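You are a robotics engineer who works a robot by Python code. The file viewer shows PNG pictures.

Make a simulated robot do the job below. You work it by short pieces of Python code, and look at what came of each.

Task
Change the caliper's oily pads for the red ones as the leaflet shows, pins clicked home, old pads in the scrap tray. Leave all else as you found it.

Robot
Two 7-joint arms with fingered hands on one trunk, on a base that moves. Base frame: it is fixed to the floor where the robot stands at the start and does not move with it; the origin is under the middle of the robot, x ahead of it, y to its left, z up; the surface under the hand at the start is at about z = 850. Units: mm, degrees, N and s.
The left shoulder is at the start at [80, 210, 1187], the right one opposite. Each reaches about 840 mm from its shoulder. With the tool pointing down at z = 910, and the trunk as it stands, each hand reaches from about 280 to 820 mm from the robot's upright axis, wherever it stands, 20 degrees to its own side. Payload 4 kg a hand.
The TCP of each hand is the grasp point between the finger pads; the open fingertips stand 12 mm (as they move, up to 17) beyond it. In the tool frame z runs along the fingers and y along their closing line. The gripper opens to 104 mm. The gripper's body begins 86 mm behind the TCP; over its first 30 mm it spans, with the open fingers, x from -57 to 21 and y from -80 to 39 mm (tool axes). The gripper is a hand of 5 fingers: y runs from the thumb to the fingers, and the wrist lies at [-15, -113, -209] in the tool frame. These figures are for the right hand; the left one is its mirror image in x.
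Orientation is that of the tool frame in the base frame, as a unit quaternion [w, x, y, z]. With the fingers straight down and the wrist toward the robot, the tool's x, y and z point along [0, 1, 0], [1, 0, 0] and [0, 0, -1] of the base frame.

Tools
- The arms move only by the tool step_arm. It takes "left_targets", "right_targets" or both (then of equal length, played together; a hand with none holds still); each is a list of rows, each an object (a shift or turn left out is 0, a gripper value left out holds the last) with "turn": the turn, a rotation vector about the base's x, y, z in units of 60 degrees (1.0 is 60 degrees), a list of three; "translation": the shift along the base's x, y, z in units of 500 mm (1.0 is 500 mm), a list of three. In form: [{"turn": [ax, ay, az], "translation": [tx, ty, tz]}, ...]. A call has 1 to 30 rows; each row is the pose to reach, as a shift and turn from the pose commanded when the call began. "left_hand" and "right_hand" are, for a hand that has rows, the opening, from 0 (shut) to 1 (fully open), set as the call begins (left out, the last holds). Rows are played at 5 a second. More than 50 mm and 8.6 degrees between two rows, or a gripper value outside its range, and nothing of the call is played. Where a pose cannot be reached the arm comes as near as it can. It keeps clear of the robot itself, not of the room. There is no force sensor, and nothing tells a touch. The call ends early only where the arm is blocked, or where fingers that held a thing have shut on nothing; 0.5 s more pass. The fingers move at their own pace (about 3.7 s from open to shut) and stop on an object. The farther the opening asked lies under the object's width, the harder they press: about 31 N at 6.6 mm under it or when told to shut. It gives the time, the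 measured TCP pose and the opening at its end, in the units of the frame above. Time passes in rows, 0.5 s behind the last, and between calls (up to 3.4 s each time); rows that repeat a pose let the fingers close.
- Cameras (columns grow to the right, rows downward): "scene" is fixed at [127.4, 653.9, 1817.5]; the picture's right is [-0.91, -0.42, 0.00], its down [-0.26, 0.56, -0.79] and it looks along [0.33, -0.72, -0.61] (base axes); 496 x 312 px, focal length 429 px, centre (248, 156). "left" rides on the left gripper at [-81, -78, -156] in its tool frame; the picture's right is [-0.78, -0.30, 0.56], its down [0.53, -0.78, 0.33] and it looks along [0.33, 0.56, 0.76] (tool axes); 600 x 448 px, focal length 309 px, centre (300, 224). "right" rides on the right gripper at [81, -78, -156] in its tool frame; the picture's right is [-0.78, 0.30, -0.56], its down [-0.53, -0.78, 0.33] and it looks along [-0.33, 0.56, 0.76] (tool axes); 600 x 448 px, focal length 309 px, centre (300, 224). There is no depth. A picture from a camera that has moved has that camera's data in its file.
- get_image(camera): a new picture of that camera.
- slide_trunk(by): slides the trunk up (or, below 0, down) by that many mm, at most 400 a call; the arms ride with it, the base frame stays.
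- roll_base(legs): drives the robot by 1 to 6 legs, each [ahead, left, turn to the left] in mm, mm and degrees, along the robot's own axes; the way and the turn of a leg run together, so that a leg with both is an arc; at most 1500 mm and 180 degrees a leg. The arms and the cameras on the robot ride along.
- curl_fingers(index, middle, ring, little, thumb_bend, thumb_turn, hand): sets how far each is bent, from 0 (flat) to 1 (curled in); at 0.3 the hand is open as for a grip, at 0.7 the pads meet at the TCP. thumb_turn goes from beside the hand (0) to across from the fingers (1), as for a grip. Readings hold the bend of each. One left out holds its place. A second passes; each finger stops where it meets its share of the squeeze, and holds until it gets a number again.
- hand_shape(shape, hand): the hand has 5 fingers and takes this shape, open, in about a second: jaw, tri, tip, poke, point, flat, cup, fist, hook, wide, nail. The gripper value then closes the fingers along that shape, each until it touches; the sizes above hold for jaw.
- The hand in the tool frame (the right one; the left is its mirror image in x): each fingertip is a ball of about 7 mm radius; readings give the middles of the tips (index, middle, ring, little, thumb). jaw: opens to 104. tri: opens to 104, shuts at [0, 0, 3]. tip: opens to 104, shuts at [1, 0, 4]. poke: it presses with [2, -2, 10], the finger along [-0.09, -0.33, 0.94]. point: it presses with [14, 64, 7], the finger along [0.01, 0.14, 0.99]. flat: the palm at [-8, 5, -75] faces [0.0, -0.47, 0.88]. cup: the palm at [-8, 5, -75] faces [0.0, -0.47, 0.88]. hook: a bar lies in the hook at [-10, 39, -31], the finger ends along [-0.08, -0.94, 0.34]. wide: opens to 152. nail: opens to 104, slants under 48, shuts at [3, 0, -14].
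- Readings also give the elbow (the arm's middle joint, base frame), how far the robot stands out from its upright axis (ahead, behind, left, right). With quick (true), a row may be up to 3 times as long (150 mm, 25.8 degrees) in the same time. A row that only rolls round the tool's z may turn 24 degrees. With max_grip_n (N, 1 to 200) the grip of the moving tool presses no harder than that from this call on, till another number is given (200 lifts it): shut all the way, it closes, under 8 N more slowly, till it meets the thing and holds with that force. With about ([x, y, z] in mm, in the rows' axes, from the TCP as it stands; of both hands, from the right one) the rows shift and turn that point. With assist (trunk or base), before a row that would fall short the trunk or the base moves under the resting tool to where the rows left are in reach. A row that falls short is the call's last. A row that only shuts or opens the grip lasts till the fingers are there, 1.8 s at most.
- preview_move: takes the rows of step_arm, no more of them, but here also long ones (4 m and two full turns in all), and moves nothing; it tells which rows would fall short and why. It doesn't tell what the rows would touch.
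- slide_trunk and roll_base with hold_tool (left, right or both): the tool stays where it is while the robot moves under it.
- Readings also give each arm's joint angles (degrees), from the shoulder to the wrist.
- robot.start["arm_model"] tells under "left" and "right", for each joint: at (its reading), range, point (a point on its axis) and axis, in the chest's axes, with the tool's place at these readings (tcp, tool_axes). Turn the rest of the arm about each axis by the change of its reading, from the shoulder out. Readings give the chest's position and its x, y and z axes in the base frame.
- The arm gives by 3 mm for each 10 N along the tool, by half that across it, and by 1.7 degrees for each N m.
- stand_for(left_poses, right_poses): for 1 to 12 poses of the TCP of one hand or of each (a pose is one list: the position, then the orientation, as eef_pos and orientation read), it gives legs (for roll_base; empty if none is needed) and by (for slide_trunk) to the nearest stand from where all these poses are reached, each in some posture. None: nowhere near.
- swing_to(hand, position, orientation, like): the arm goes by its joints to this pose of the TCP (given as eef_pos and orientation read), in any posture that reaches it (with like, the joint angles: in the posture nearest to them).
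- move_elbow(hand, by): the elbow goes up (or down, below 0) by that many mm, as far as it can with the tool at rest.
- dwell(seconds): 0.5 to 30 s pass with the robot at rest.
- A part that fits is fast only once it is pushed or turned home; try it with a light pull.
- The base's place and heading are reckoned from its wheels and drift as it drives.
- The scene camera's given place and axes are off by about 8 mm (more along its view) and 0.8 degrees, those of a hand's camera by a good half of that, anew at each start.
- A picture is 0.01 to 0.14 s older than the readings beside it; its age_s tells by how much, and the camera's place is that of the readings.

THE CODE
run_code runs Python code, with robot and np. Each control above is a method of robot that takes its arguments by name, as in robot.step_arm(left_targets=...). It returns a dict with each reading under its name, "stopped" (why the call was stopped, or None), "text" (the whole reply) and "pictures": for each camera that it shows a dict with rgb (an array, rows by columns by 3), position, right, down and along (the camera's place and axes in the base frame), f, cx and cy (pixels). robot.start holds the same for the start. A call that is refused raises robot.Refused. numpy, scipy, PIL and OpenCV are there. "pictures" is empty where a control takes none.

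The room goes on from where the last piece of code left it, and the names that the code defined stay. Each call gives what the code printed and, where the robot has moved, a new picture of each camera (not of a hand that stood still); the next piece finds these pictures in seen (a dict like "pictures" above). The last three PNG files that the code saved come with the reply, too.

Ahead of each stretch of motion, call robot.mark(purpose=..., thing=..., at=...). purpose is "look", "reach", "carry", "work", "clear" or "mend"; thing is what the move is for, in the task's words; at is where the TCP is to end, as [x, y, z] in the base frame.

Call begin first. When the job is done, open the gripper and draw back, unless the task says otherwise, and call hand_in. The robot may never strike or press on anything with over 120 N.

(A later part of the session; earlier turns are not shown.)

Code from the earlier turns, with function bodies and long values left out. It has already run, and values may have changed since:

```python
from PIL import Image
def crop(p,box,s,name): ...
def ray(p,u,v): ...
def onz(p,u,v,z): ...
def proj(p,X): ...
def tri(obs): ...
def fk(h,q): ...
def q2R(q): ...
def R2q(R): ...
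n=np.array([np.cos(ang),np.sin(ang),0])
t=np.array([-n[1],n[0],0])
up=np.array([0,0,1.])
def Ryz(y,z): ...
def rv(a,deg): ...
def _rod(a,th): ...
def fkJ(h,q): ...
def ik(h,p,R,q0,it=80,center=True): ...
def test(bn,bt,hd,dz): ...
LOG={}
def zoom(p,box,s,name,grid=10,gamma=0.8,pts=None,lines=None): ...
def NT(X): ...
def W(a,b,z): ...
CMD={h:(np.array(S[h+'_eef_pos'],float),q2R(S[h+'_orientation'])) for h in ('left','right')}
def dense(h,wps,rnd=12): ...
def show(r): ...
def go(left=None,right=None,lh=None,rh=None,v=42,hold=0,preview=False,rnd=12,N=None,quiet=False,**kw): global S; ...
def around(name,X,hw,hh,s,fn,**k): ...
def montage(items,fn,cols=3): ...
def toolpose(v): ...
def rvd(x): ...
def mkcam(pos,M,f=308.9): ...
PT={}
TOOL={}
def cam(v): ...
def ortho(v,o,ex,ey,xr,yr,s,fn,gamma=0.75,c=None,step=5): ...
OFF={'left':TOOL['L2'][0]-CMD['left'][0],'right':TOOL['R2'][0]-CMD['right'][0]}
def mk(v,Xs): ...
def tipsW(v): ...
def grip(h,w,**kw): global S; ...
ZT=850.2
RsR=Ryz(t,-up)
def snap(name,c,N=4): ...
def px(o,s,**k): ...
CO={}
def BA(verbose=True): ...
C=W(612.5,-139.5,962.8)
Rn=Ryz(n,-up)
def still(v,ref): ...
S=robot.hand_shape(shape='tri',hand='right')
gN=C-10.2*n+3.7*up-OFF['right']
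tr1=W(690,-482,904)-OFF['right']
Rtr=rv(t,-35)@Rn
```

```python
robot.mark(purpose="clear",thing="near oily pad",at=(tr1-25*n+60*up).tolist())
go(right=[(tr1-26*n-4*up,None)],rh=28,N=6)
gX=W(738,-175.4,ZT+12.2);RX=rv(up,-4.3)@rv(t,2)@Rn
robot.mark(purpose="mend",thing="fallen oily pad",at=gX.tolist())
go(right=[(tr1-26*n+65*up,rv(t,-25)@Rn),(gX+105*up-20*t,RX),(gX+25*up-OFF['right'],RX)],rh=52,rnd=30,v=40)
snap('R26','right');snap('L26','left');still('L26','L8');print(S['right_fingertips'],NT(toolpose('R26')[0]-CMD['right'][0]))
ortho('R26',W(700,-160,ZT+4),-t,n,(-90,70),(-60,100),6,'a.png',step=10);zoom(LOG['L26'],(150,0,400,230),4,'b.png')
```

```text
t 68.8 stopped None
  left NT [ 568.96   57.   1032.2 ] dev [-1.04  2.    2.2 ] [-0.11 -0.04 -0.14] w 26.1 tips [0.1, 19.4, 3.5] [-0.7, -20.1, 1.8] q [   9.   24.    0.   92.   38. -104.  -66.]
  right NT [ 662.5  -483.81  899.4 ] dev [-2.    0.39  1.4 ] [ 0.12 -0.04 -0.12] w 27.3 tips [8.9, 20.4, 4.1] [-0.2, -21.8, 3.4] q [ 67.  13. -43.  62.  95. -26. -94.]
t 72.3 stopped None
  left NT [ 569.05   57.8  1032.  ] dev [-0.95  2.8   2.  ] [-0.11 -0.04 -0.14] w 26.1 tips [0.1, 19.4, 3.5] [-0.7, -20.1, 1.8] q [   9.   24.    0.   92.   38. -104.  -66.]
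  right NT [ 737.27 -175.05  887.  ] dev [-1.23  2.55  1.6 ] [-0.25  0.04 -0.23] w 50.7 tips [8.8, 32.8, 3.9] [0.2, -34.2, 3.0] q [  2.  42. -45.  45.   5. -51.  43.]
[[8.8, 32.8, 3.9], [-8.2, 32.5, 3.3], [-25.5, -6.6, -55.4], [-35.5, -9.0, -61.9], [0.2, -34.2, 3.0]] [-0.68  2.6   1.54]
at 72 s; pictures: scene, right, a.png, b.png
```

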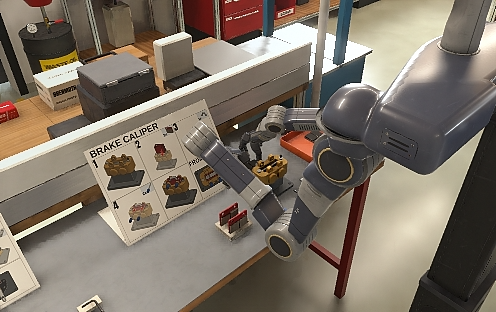

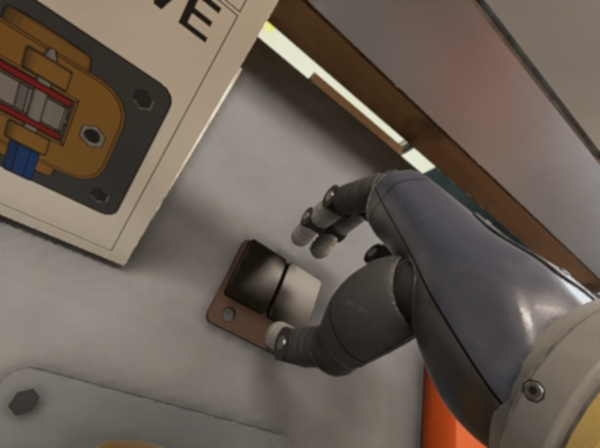

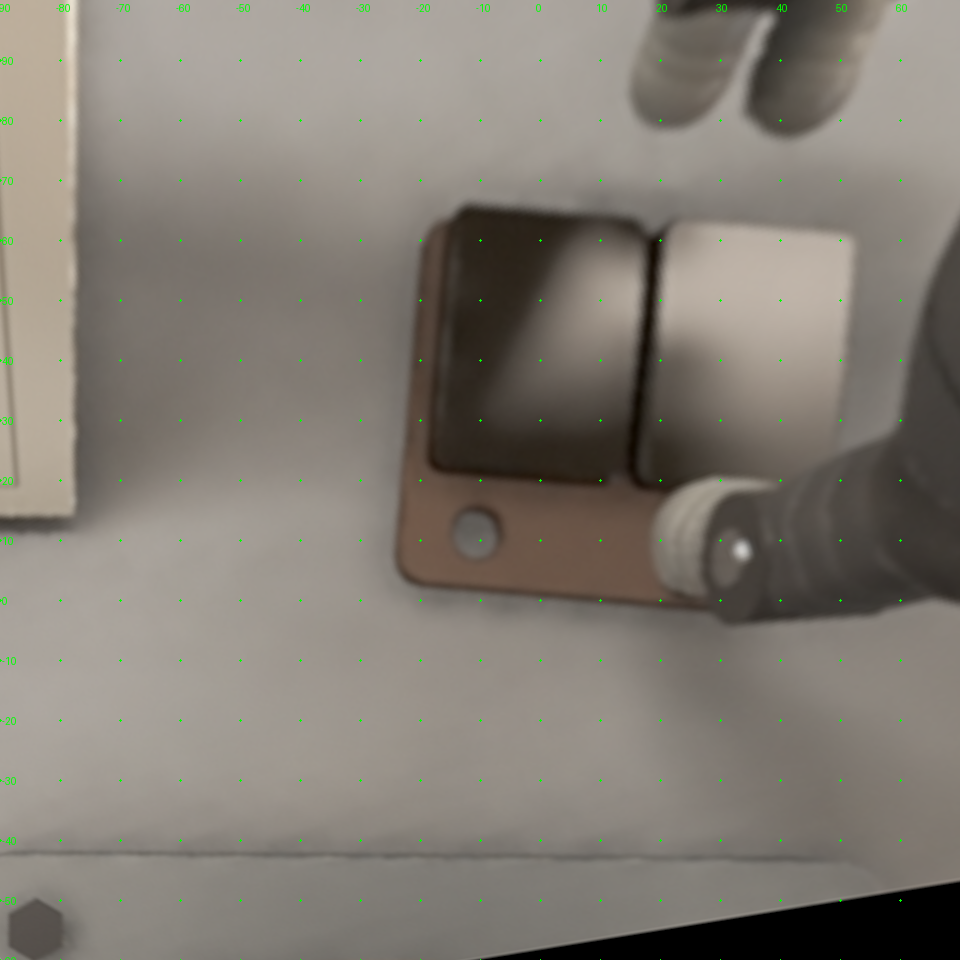

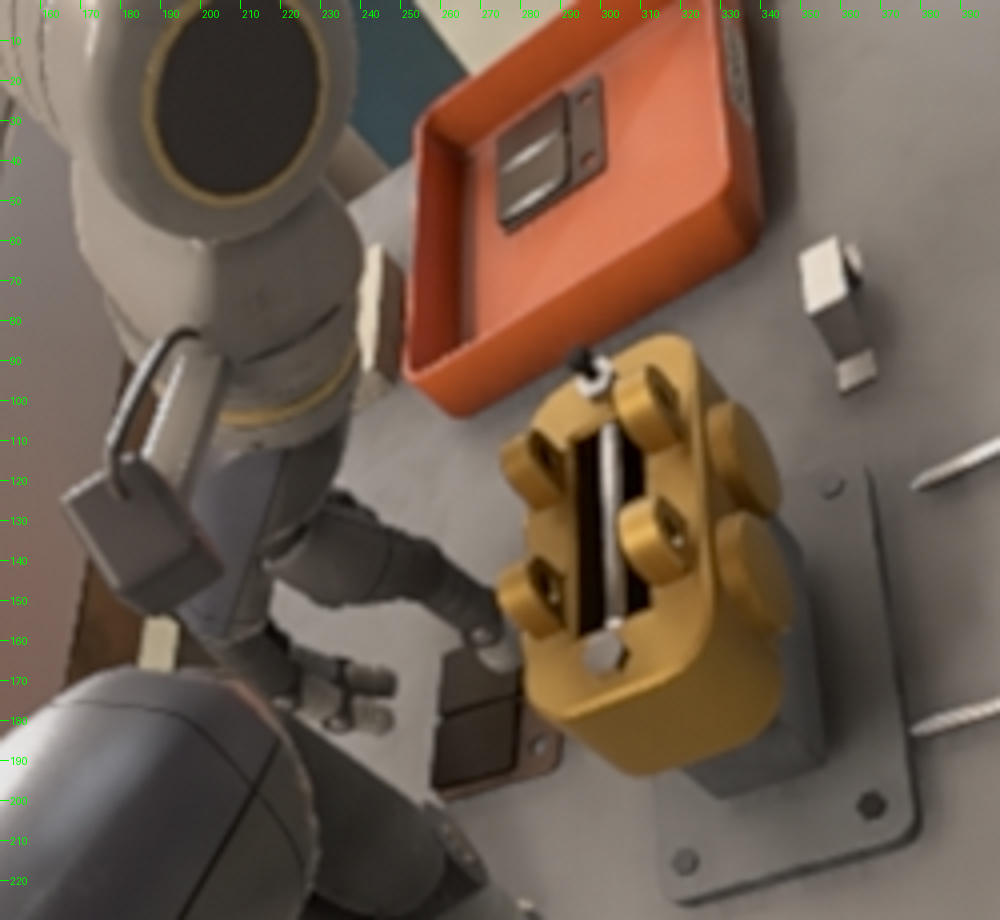

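```python
gX=W(740,-174.7,ZT+12.0);RX=rv(up,-4.3)@rv(t,3)@Rn
OFF['right']=W(-0.8,2.6,1.7)
go(right=[(gX-OFF['right'],RX)],v=9)
grip('right',0,max_grip_n=16)
snap('R27','right');snap('L27','left');still('L27','L8');print(S['right_fingertips'])
go(right=[(gX-OFF['right']+10*up,None)],v=4)
snap('R28','right');snap('L28','left');still('L28','L8');print(S['right_fingertips'])
montage([('R27',(285,285),70,4),('R28',(285,285),70,4),('L27',(260,175),35,8),('L28',(260,175),35,8)],'a.png',2)
```

```text
t 73.4 stopped None
  left NT [ 568.73   57.77 1032.3 ] dev [-1.27  2.77  2.3 ] [-0.11 -0.04 -0.14] w 26.1 tips [0.1, 19.4, 3.5] [-0.7, -20.1, 1.8] q [   9.   24.    0.   92.   38. -104.  -66.]
  right NT [ 739.24 -173.55  863.3 ] dev [-1.56  3.75  2.8 ] [-0.27 -0.29 -0.23] w 50.5 tips [7.6, 32.4, 4.1] [0.2, -34.2, 3.0] q [ -1.  44. -44.  37.   6. -46.  44.]
t 75.5 stopped None
  left NT [ 568.73   57.77 1032.2 ] dev [-1.27  2.77  2.2 ] [-0.11 -0.04 -0.14] w 26.1 tips [0.1, 19.4, 3.5] [-0.7, -20.1, 1.8] q [   9.   24.    0.   92.   38. -104.  -66.]
  right NT [ 740.96 -174.77  864.4 ] dev [0.16 2.53 3.9 ] [-0.17  0.06 -0.23] w 36.9 tips [9.3, 27.1, 4.0] [0.3, -26.0, 3.6] q [ -1.  44. -44.  36.   6. -46.  43.]
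[[9.3, 27.1, 4.0], [-8.9, 26.8, 4.1], [-24.2, -7.6, -58.9], [-36.0, -8.3, -65.2], [0.3, -26.0, 3.6]]
t 76.9 stopped stopped in row 4 (right hand): the held thing left the tool; the commanded pose is now the measured one
  left NT [ 568.95   57.76 1032.2 ] dev [-1.05  2.76  2.2 ] [-0.11 -0.04 -0.14] w 26.1 tips [0.1, 19.4, 3.5] [-0.7, -20.1, 1.8] q [   9.   24.    0.   92.   38. -104.  -66.]
  right NT [ 740.59 -175.69  872.1 ] dev [-0.21  1.61  1.6 ] [-0.36 -0.22 -0.13] w 18.8 tips [8.6, 19.6, 4.3] [-0.2, -16.9, 3.4] q [  1.  44. -46.  39.   7. -48.  44.]
clock: 76.9
left_eef_pos: [545.4, -172.0, 1032.2]
left_orientation: [0.001, 1.0, -0.03, 0.0]
left_grip_width: 26.1
left_shape: tip
left_bend: [0.6, 0.93, 0.95, 0.96, 0.6, 1.0]
left_fingertips: [[0.1, 19.4, 3.5], [9.1, -4.1, -47.3], [25.7, -7.2, -54.8], [35.6, -8.5, -62.0], [-0.7, -20.1, 1.8]]
left_joint angles: [9.2, 24.1, 0.0, 91.6, 37.6, -104.2, -66.2]
left_elbow: [307.1, 5.1, 1097.5]
right_eef_pos: [610.7, -454.3, 872.1]
right_orientation: [-0.019, 0.856, 0.517, -0.015]
right_grip_width: 18.8
right_shape: tri
right_bend: [0.6, 0.6, 0.96, 0.97, 0.64, 1.0]
right_fingertips: [[8.6, 19.6, 4.3], [-7.0, 20.1, 3.8], [-25.0, -7.4, -55.8], [-35.9, -8.4, -63.2], [-0.2, -16.9, 3.4]]
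right_joint angles: [0.9, 43.9, -46.5, 39.2, 7.2, -47.7, 43.8]
right_elbow: [219.9, -446.9, 1147.1]
right joints allow a turn about the tool's z of: [40.0, -60.0]
trunk travel left (down, up): [-750.0, 90.0]
robot x, y, heading: [53.2, -130.8, -23.5]
stands out: [699.0, 270.0, 319.0, 303.0]
chest position: [55.5, -131.7, 1375.7]
chest axes: [[0.9187, -0.395, -0.0028], [0.395, 0.9187, -0.0003], [0.0027, -0.0009, 1.0]]
stopped in row 4 (right hand): the held thing left the tool; the commanded pose is now the measured one
[[8.6, 19.6, 4.3], [-7.0, 20.1, 3.8], [-25.0, -7.4, -55.8], [-35.9, -8.4, -63.2], [-0.2, -16.9, 3.4]]
at 77 s; pictures: scene, right, a.png
```

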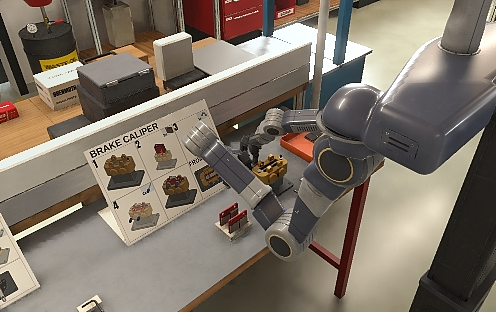

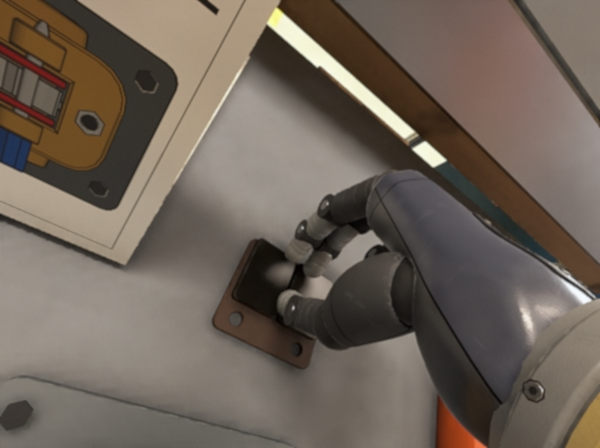

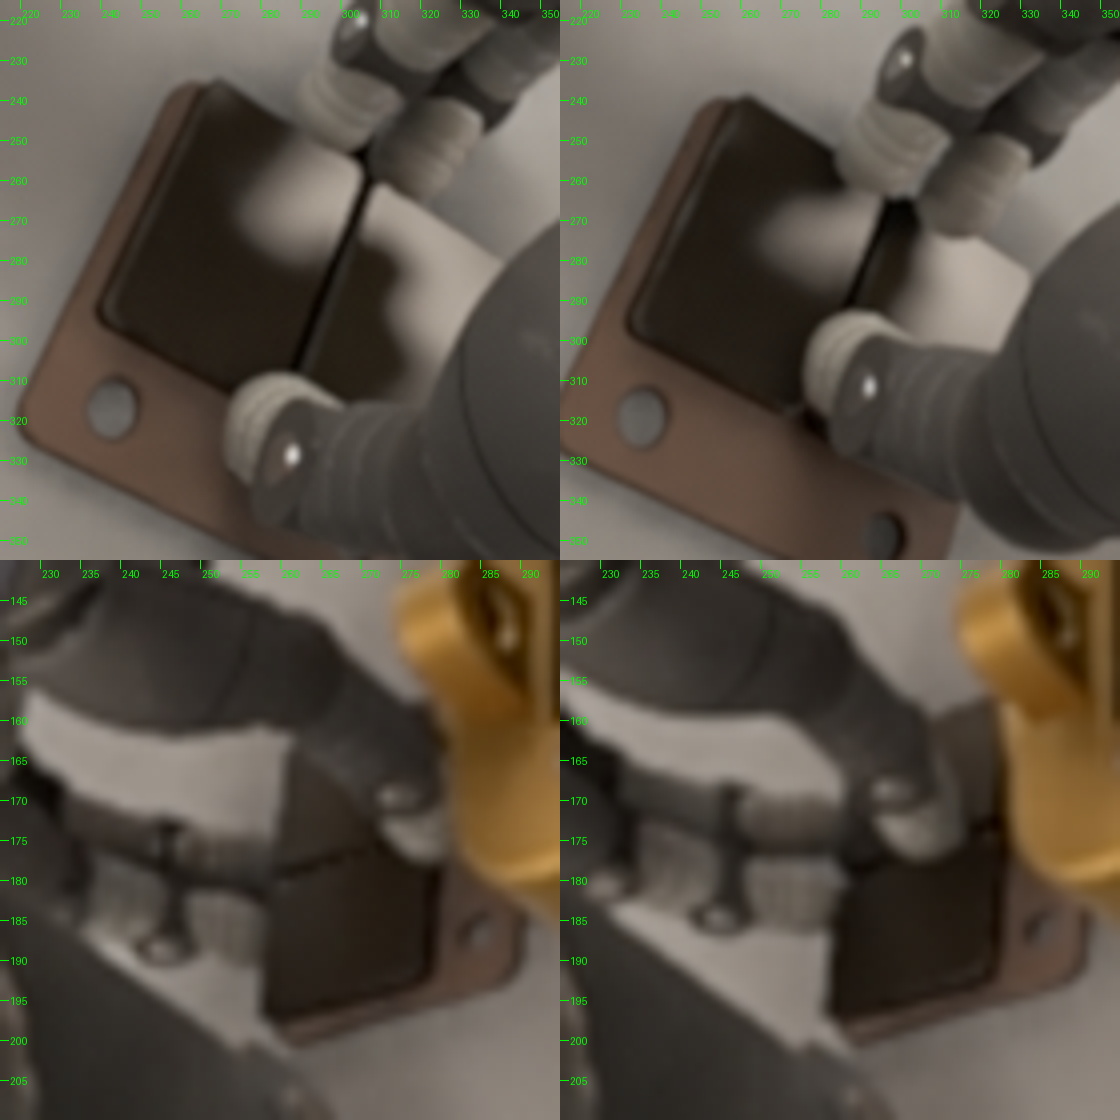

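```python
CMD['right']=(toolpose('R28')[0],RX)
print(NT(CMD['right'][0]))
go(right=[(CMD['right'][0]+10*up,None)],rh=50,v=8)
S=robot.hand_shape(shape='nail',hand='right');print(S['right_fingertips'],S['right_bend'])
grip('right',48)
snap('R29','right');snap('L29','left');still('L29','L8');print(S['right_fingertips'],S['right_bend'],NT(toolpose('R29')[0]-CMD['right'][0]))
ortho('L29',W(740,-175,ZT),-n,up,(-70,70),(-20,90),7,'a.png',gamma=0.6,step=10);ortho('R29',W(740,-175,ZT),-n,up,(-70,70),(-20,90),7,'b.png',gamma=0.6,step=10);zoom(LOG['R29'],(200,180,400,380),5,'c.png')
```

```text
[ 740.87 -175.59  872.37]
t 78.5 stopped None
  left NT [ 568.9    57.63 1032.1 ] dev [-1.1   2.63  2.1 ] [-0.11 -0.04 -0.14] w 26.1 tips [0.1, 19.4, 3.5] [-0.7, -20.1, 1.8] q [   9.   24.    0.   92.   38. -104.  -66.]
  right NT [ 739.62 -175.46  883.9 ] dev [-1.25  0.13  1.53] [-0.39 -0.06 -0.23] w 48.7 tips [9.3, 32.2, 4.3] [-0.2, -33.0, 3.5] q [  2.  44. -46.  42.   7. -50.  43.]
[[-0.5, 57.6, 2.6], [-8.6, -3.2, -41.6], [-24.6, -7.1, -55.3], [-36.7, -8.2, -62.2], [-0.4, -58.8, 2.1]] [0.32, 0.9, 0.95, 0.96, 0.3, 0.97]
t 81.3 stopped None
  left NT [ 568.99   57.67 1032.1 ] dev [-1.01  2.67  2.1 ] [-0.11 -0.04 -0.14] w 26.1 tips [0.1, 19.4, 3.5] [-0.7, -20.1, 1.8] q [   9.   24.    0.   92.   38. -104.  -66.]
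  right NT [ 739.72 -175.19  883.9 ] dev [-1.15  0.39  1.53] [-0.39 -0.06 -0.23] w 47.4 tips [0.6, 31.0, -13.8] [0.8, -31.3, -14.3] q [  2.  44. -46.  42.   7. -50.  43.]
[[0.6, 31.0, -13.8], [-9.7, -3.2, -47.8], [-24.6, -7.1, -55.3], [-37.6, -8.0, -61.6], [0.8, -31.3, -14.3]] [0.6, 0.93, 0.95, 0.96, 0.39, 1.0] [-0.33  0.56  1.21]
at 81 s; pictures: scene, right, a.png, b.png, c.png
```

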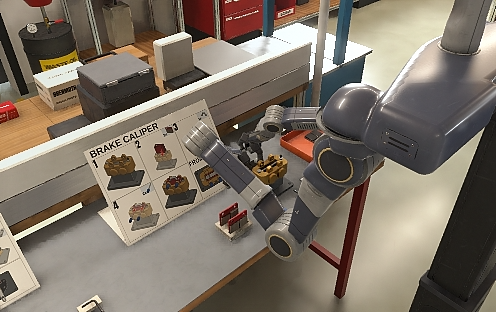

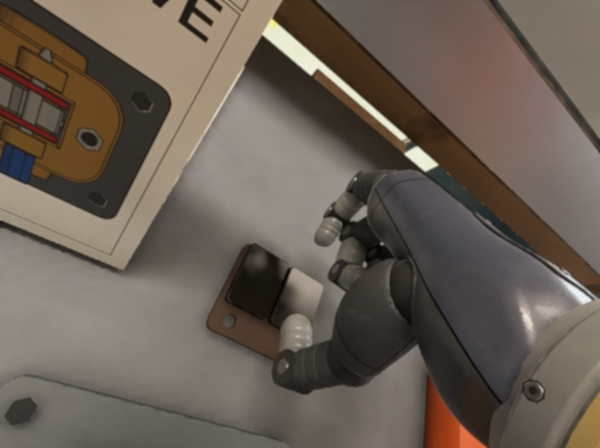

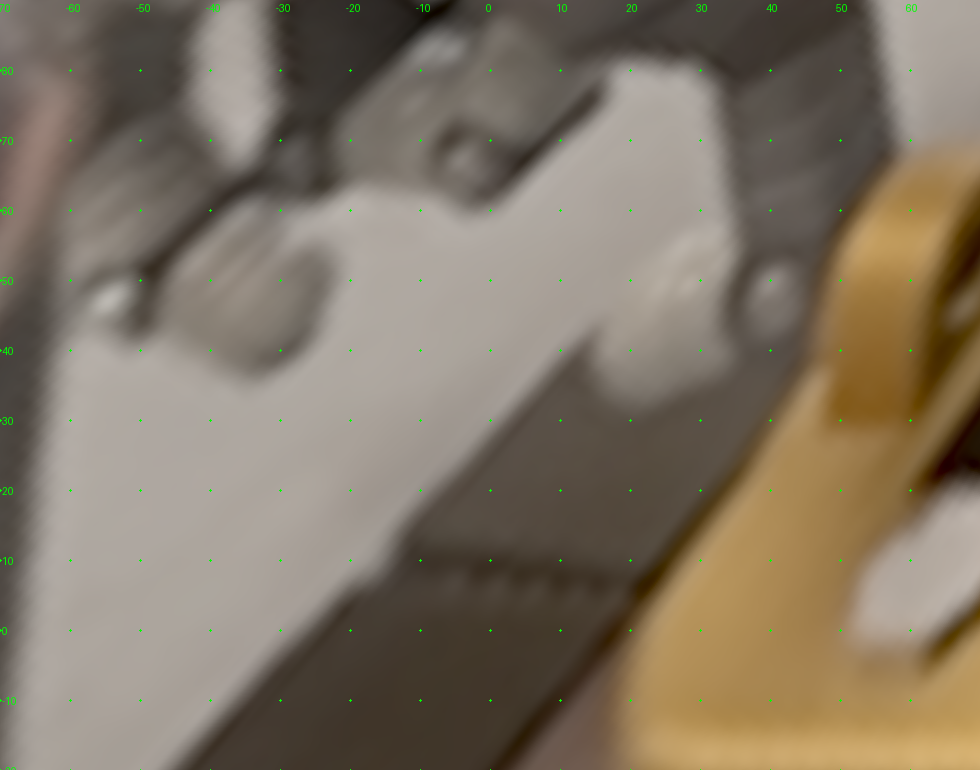

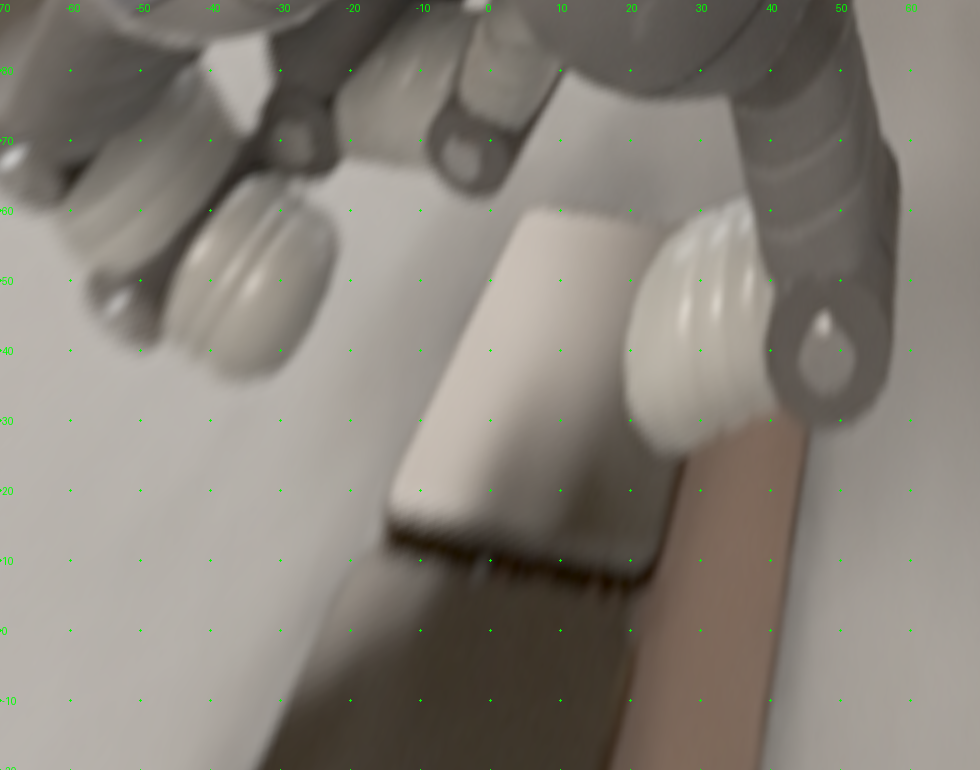

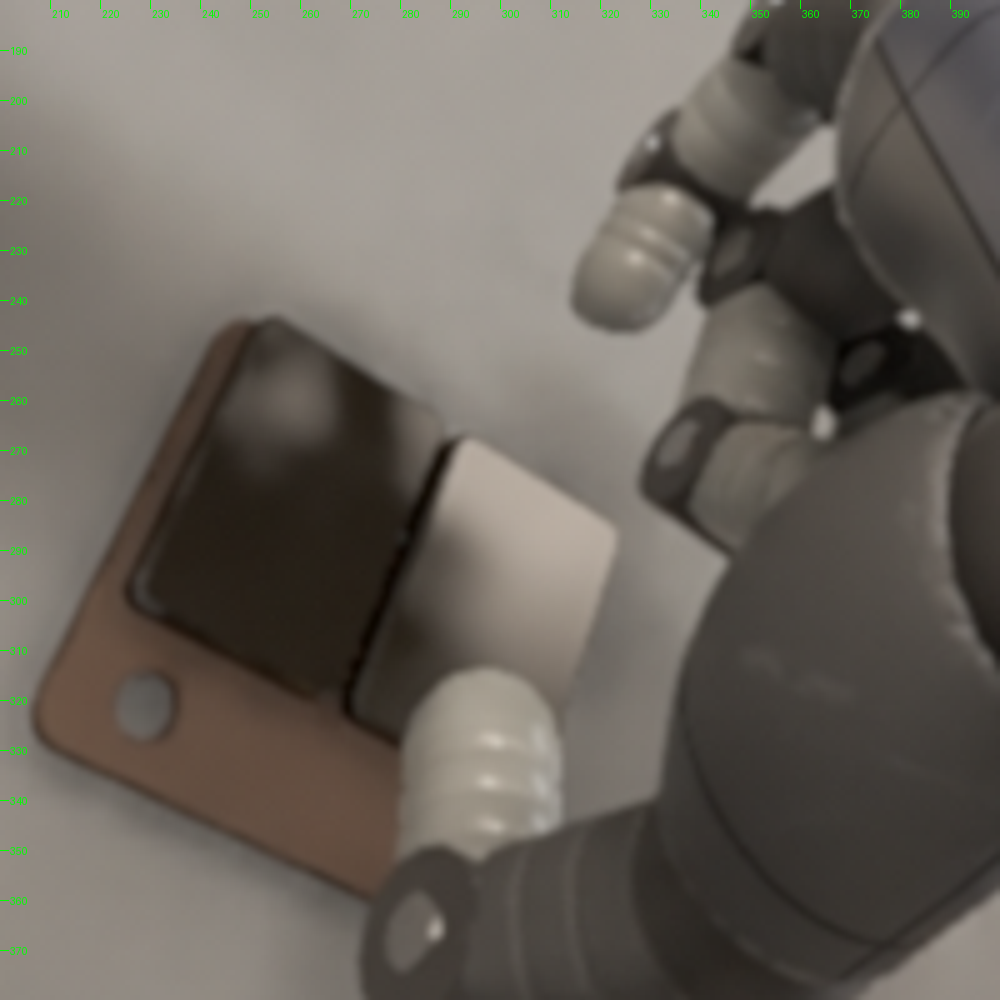

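```python
ims=[]
for v,w in (('R2','L2'),('L2','R2'),('R8','L8'),('R11','L8'),('R12','L8'),('L12','R12')):
    if v=='L12': still('L12','L8')
    p,R=TOOL[w];c=cam(v);print(v,'cam in tool',R.T@(c['position']-p),LOG[w]['tips'][[0,4]].tolist())
    ims.append(ortho(v,p,R[:,1],-R[:,2],(-40,50),(-25,35),7,None))
M=Image.new('RGB',(1260,1260))
for k,i in enumerate(ims): M.paste(i,((k%2)*630,(k//2)*420))
M.save('a.png')
```

```text
R2 cam in tool [ -91.57  234.67 -146.24] [[0.0, 23.0, 4.2], [0.4, -24.1, 3.1]]
L2 cam in tool [  74.47  231.33 -167.7 ] [[-0.5, 22.7, 4.3], [0.4, -23.6, 3.7]]
R8 cam in tool [-231.54  230.25  -43.69] [[0.1, 19.4, 3.5], [-0.7, -20.1, 1.8]]
R11 cam in tool [-298.81  207.67  -43.38] [[0.1, 19.4, 3.5], [-0.7, -20.1, 1.8]]
R12 cam in tool [-131.8   243.81 -135.75] [[0.1, 19.4, 3.5], [-0.7, -20.1, 1.8]]
L12 cam in tool [ 147.81  238.41 -176.11] [[0.4, 27.8, 3.7], [0.4, -27.9, 3.2]]
at 81 s; pictures: a.png
```

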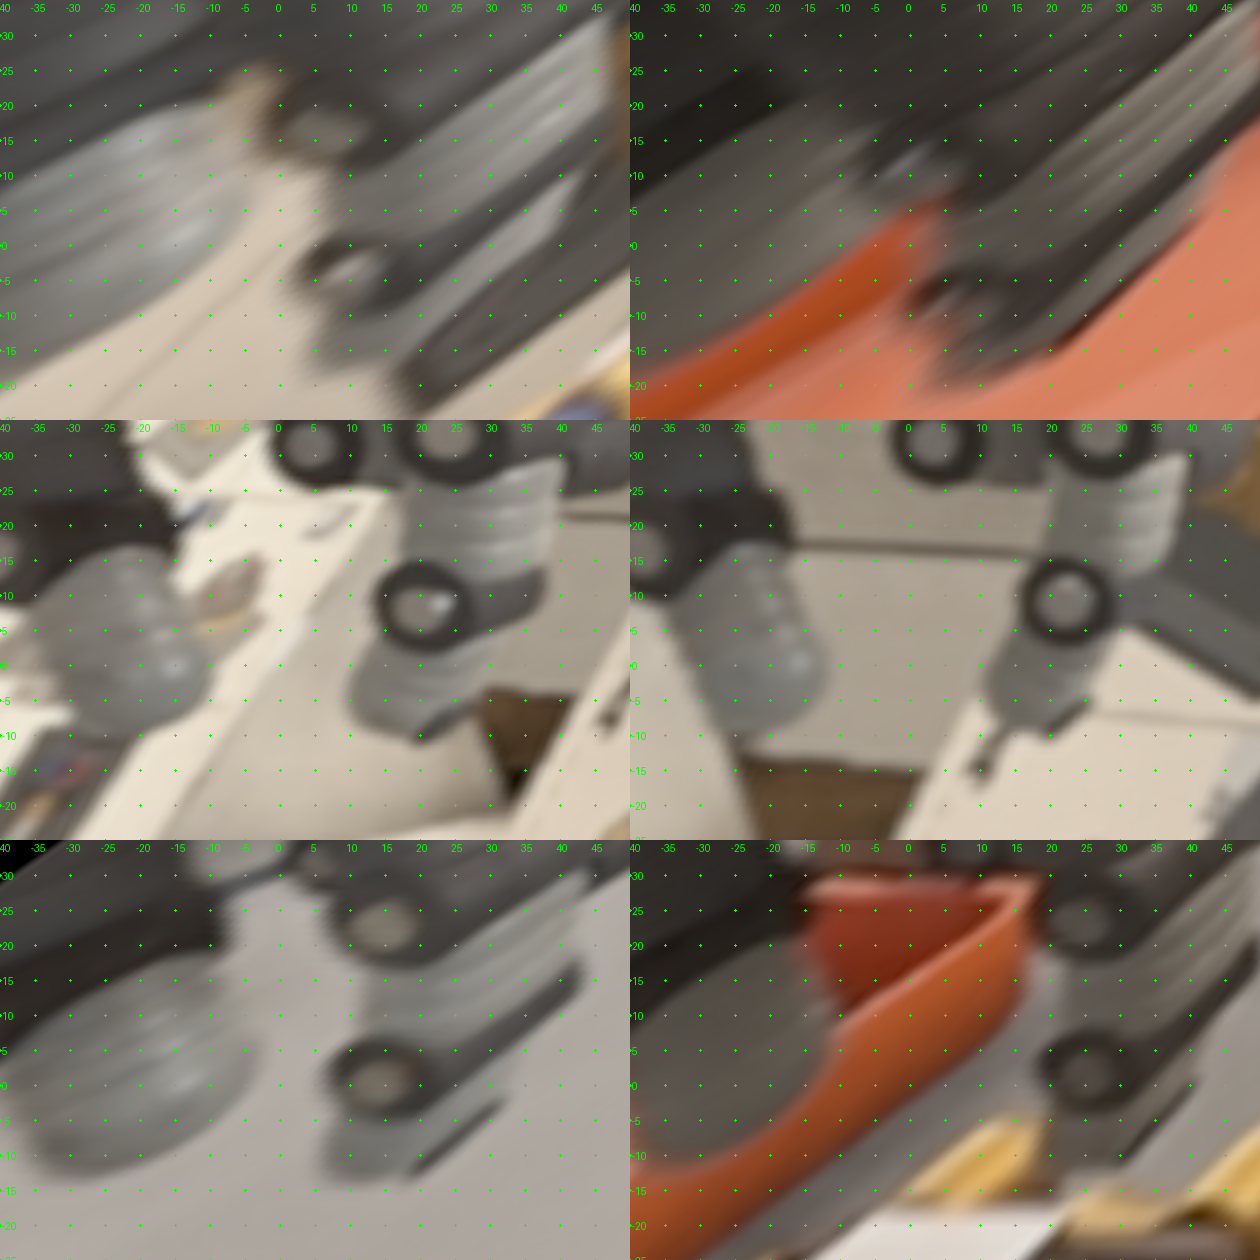

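```python
ortho('R29',W(700,-160,ZT+9.8),-t,n,(-40,70),(-20,80),6,'a.png',step=10)
a=NT(onz(cam('R29'),200+275/5,180+316/5,ZT+9.8));b=NT(onz(cam('R29'),200+619/5,180+530/5,ZT+9.8));print(a,b)
far=(a+b)/2
OFF['right']=W(-0.6,0.4,1.3)
RX=rv(up,-4.3)@rv(t,4)@Rn
gX=W(far[0]-20.5-2.8,far[1]+1.5,ZT-6.0);print(NT(gX))
go(right=[(gX-OFF['right']+20*up,RX),(gX-OFF['right'],None)],v=10)
snap('R30','right');snap('L30','left');still('L30','L8');print(NT(toolpose('R30')[0]-CMD['right'][0]))
grip('right',0,max_grip_n=10)
snap('R31','right');snap('L31','left');still('L31','L8');print(NT(toolpose('R31')[0]-CMD['right'][0]))
montage([('R30',(300,285),70,4),('R31',(300,285),70,4),('L30',(262,175),35,8),('L31',(262,175),35,8)],'b.png',2)
```

```text
[ 761.52 -145.98  860.  ] [ 756.6  -208.83  860.  ]
[ 735.76 -175.9   844.2 ]
t 83.0 stopped None
  left NT [ 567.55   58.24 1030.1 ] dev [-2.45  3.24  0.1 ] [-0.11 -0.04 -0.14] w 26.1 tips [0.1, 19.4, 3.5] [-0.7, -20.1, 1.8] q [   9.   24.    0.   92.   38. -104.  -66.]
  right NT [ 735.75 -175.82  846.4 ] dev [-0.61  0.48  3.5 ] [-0.5  -0.32 -0.06] w 47.7 tips [0.6, 31.0, -13.8] [0.3, -30.1, -14.7] q [ -2.  44. -46.  32.   8. -43.  44.]
[ 0.03 -0.02  3.57]
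t 84.3 stopped None
  left NT [ 567.8    57.91 1031.6 ] dev [-2.2   2.91  1.6 ] [-0.11 -0.04 -0.14] w 26.1 tips [0.1, 19.4, 3.5] [-0.7, -20.1, 1.8] q [   9.   24.    0.   92.   38. -104.  -66.]
  right NT [ 736.13 -175.44  844.6 ] dev [-0.23  0.87  1.7 ] [-0.42 -0.39 -0.22] w 40.0 tips [0.9, 26.9, -13.8] [0.0, -26.5, -14.9] q [ -2.  44. -46.  32.   7. -43.  44.]
[0.33 0.65 1.31]
at 84 s; pictures: scene, right, a.png, b.png
```

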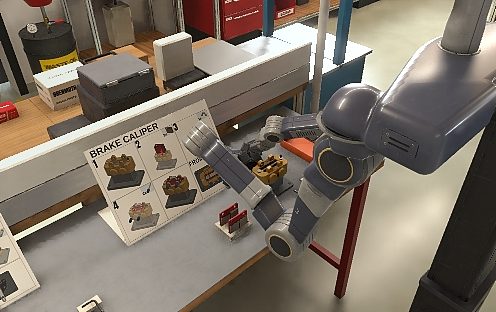

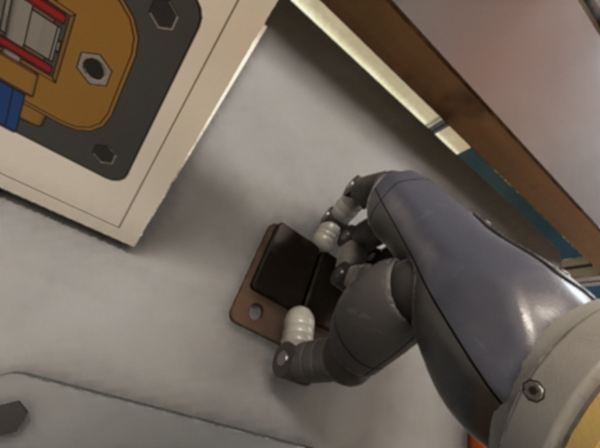

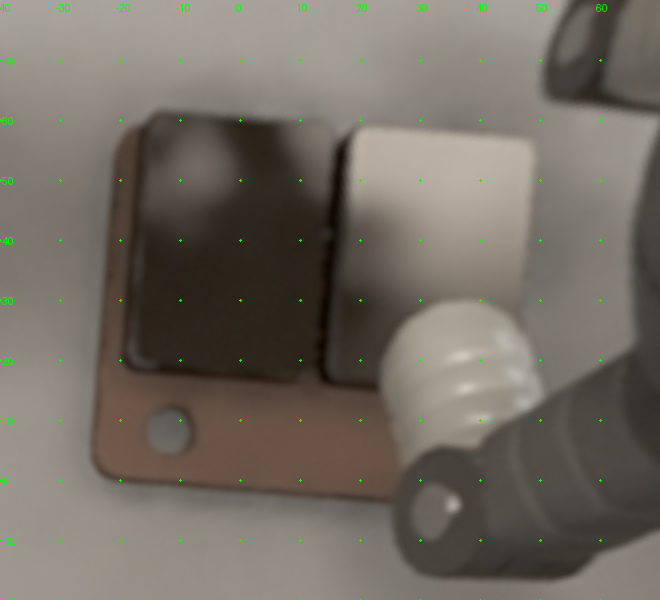

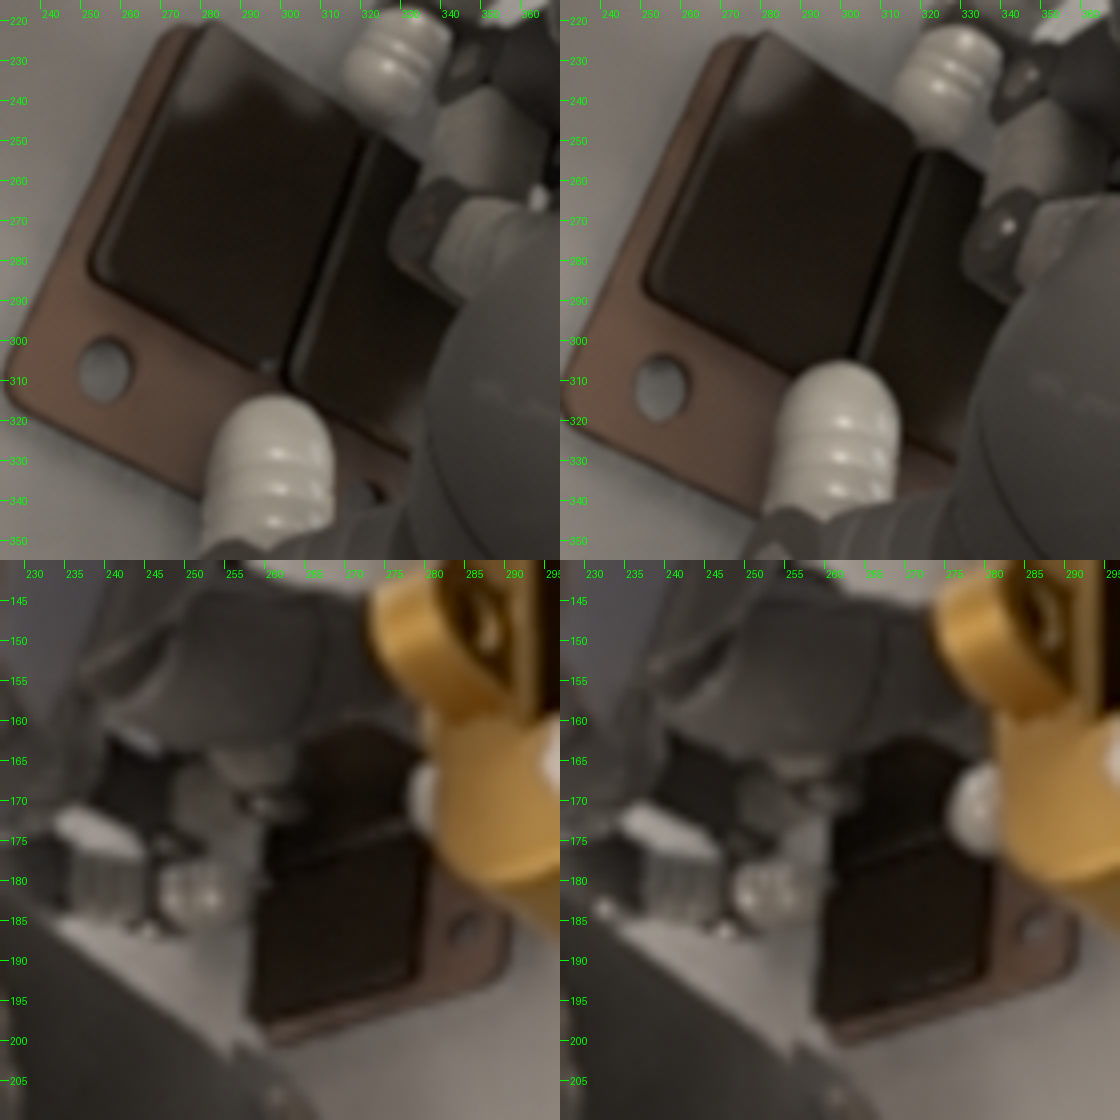

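```python
r=go(right=[(CMD['right'][0]+9*up,None)],v=4)
snap('R32','right');snap('L32','left');still('L32','L8');print(NT(toolpose('R32')[0]-CMD['right'][0]))
montage([('R31',(300,285),70,4),('R32',(300,285),70,4),('L31',(262,175),35,8),('L32',(262,175),35,8)],'b.png',2)
```

```text
t 86.0 stopped None
  left NT [ 567.93   57.86 1031.5 ] dev [-2.07  2.86  1.5 ] [-0.11 -0.04 -0.14] w 26.1 tips [0.1, 19.4, 3.5] [-0.7, -20.1, 1.8] q [   9.   24.    0.   92.   38. -104.  -66.]
  right NT [ 735.22 -175.61  853.2 ] dev [-1.14  0.69  1.3 ] [-0.38 -0.14 -0.22] w 37.3 tips [1.2, 25.8, -13.9] [0.5, -28.3, -13.9] q [ -1.  44. -46.  35.   7. -45.  44.]
[-0.63  0.22  1.63]
at 86 s; pictures: scene, right, b.png
```

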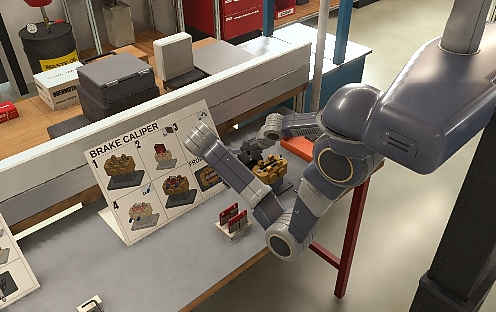

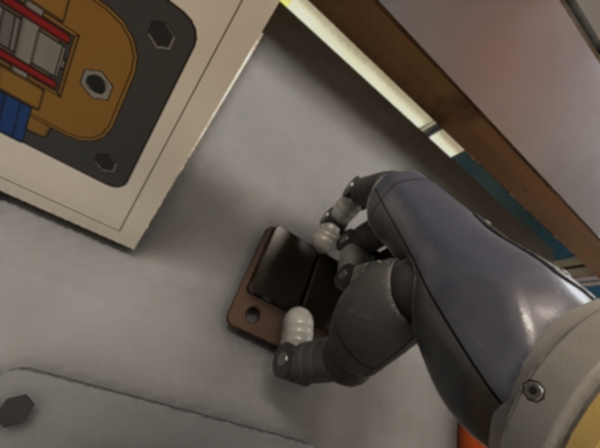

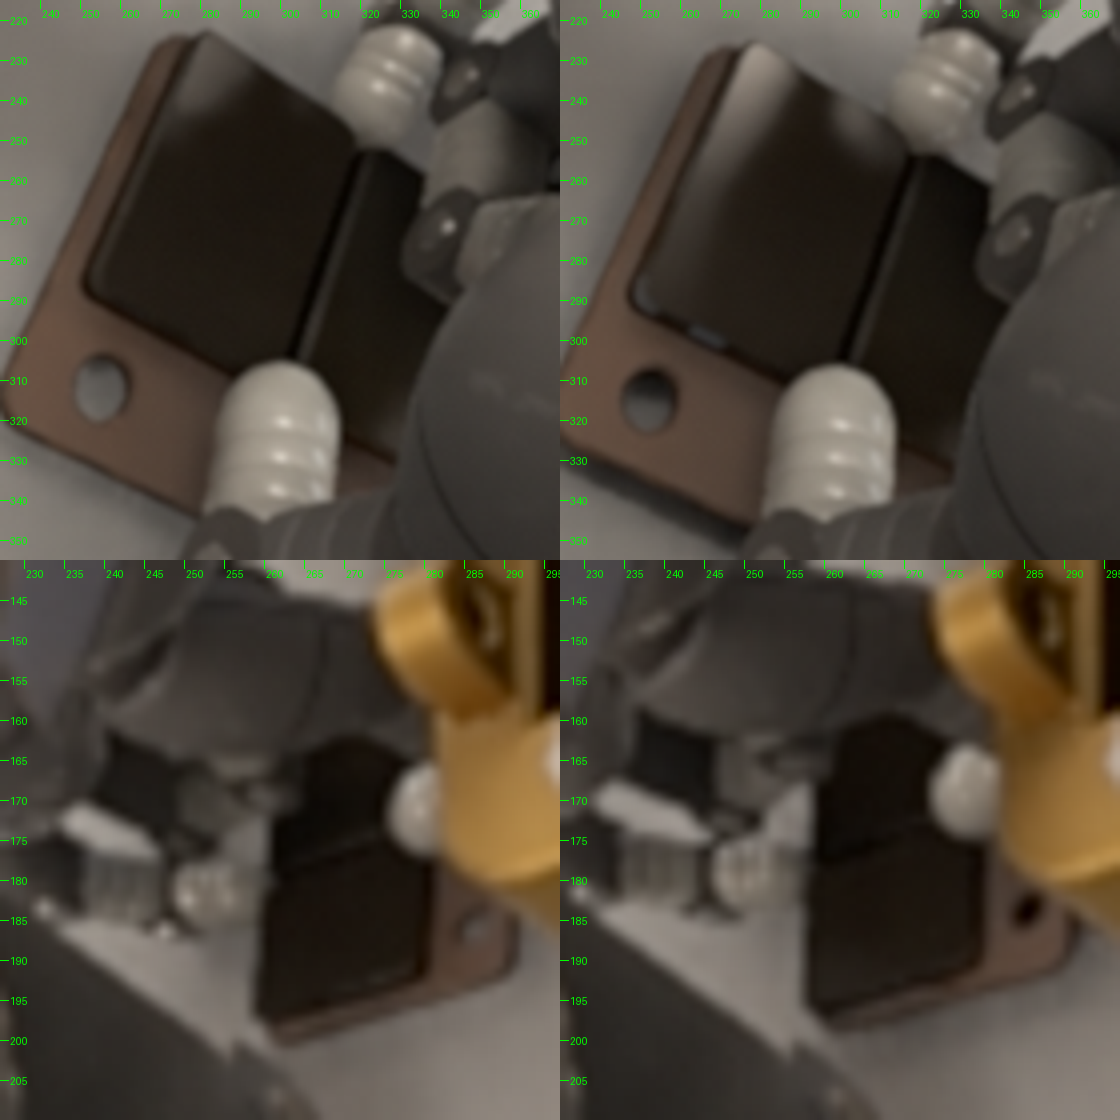

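```python
RT2=rv(t,4)@Rn
tr2=W(680,-402,ZT-6+3+4.5)
robot.mark(purpose="mend",thing="fallen oily pad",at=tr2.tolist())
r=go(right=[(W(730,-235,860)-OFF['right'],None),(W(700,-300,899)-OFF['right'],RT2),(W(680,-402,899)-OFF['right'],None),(tr2-OFF['right'],None)],v=16,rnd=14)
snap('R33','right');snap('L33','left');still('L33','L8');print(NT(toolpose('R33')[0]-CMD['right'][0]))
montage([('R32',(300,285),70,4),('R33',(300,285),70,4)],'b.png',2)
```

```text
t 91.2 stopped None
  left NT [ 568.21   57.98 1030.9 ] dev [-1.79  2.98  0.9 ] [-0.11 -0.04 -0.14] w 26.1 tips [0.1, 19.4, 3.5] [-0.7, -20.1, 1.8] q [   9.   24.    0.   92.   38. -104.  -66.]
  right NT [ 679.92 -403.68  852.3 ] dev [-0.68 -1.28  1.9 ] [-0.28 -0.25 -0.2 ] w 36.4 tips [0.6, 26.9, -13.3] [0.4, -26.8, -13.7] q [ 40.  31. -46.  55.  24. -45.  -3.]
[ 0.14 -0.96  1.24]
at 91 s; pictures: scene, right, b.png
```

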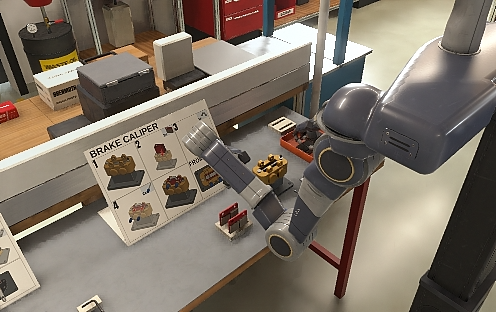

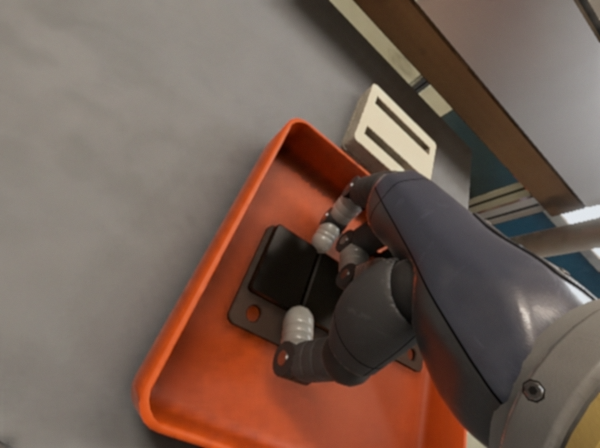

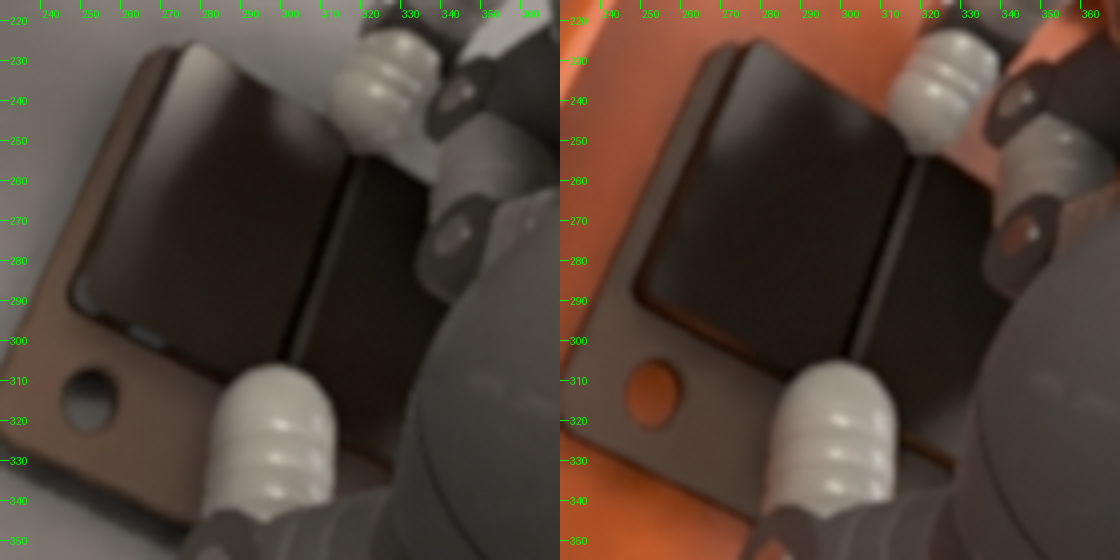

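```python
waitR=W(695,-262,975)
robot.mark(purpose="clear",thing="fallen oily pad",at=waitR.tolist())
grip('right',47)
OFF['left']=CO['left'].copy()
Rrev=Ryz(-n,-up)
g1=W(544.3,59.7,910)
go(left=[(g1+75*up-OFF['left'],rv(up,12)@Rrev),(g1+27*up-OFF['left'],Rrev)],right=[(CMD['right'][0]+70*up,None),(waitR,RsR)],preview=True)
```

```text
t 93.3 stopped None
  left NT [ 568.17   58.07 1030.9 ] dev [-1.83  3.07  0.9 ] [-0.11 -0.04 -0.14] w 26.1 tips [0.1, 19.4, 3.5] [-0.7, -20.1, 1.8] q [   9.   24.    0.   92.   38. -104.  -66.]
  right NT [ 681.55 -403.42  849.8 ] dev [ 0.95 -1.02 -0.6 ] [-0.28 -0.25 -0.2 ] w 47.1 tips [1.9, 29.9, -14.6] [1.1, -32.3, -14.1] q [ 40.  31. -46.  55.  24. -45.  -3.]
every row is in reach
left fingertips at the last pose, as now bent (base frame): [[506.0, -151.0, 934.0], [524.0, -168.0, 986.0], [520.0, -184.0, 993.0], [517.0, -195.0, 1000.0], [542.0, -167.0, 936.0]]
right fingertips at the last pose, as now bent (base frame): [[545.0, -488.0, 990.0], [540.0, -523.0, 1023.0], [554.0, -532.0, 1031.0], [564.0, -538.0, 1038.0], [520.0, -544.0, 989.0]]
at 93 s; pictures: scene, right
```

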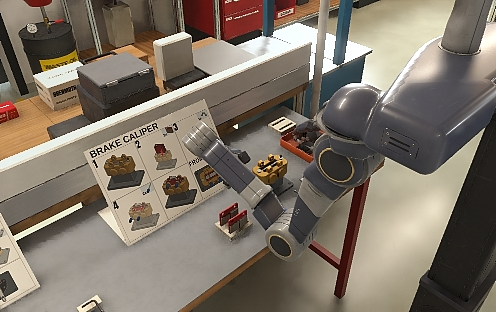

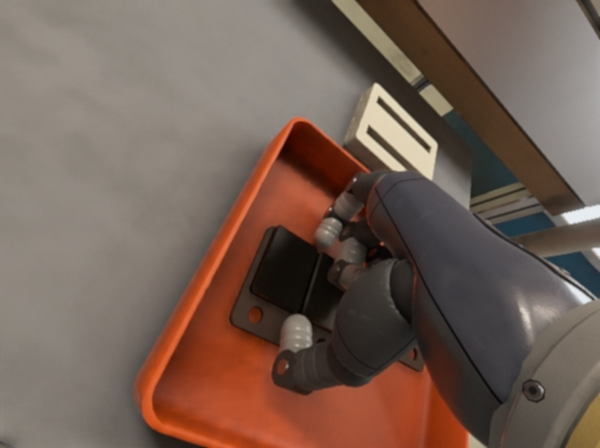

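```python
robot.mark(purpose="reach",thing="first red pad",at=g1.tolist())
S=robot.hand_shape(shape='tri',hand='left')
go(left=[(g1+75*up-OFF['left'],rv(up,12)@Rrev),(g1+27*up-OFF['left'],Rrev)],right=[(CMD['right'][0]+70*up,None),(waitR,RsR)],lh=13,v=42)
snap('L34','left');snap('R34','right');print(S['left_fingertips'],NT(toolpose('L34')[0]-CMD['left'][0]))
ortho('L34',W(565,60,913.8),-t,n,(-60,60),(-50,60),8,'a.png')
around('R34',C,90,85,6,'b.png',pts=mk('R34',list(PT.values())))
around('L34',W(565,60,900),100,90,5,'c.png',pts=mk('L34',list(PT.values())))
```

```text
t 99.1 stopped None
  left NT [543.72  61.48 937.4 ] dev [-2.09  3.08  1.34] [-0.25  0.03  0.04] w 14.0 tips [-9.0, 14.8, 4.0] [0.2, -14.1, 3.0] q [  19.   57.  -79.   49.   76. -108. -149.]
  right NT [ 695.34 -262.25  974.4 ] dev [ 0.34 -0.25 -0.6 ] [ 0.16 -0.2  -0.24] w 47.1 tips [1.9, 29.9, -14.6] [1.1, -32.3, -14.1] q [ 20.  58. -47.  34.  76. -82. -91.]
[[-9.0, 14.8, 4.0], [9.4, 13.8, 3.7], [25.0, -7.2, -55.8], [37.0, -8.0, -61.9], [0.2, -14.1, 3.0]] [-2.42  2.01  1.59]
b.png origin (np.int64(165), np.int64(9)) scale 6
c.png origin (np.int64(244), np.int64(230)) scale 5
at 99 s; pictures: scene, right, left, a.png, b.png, c.png
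```

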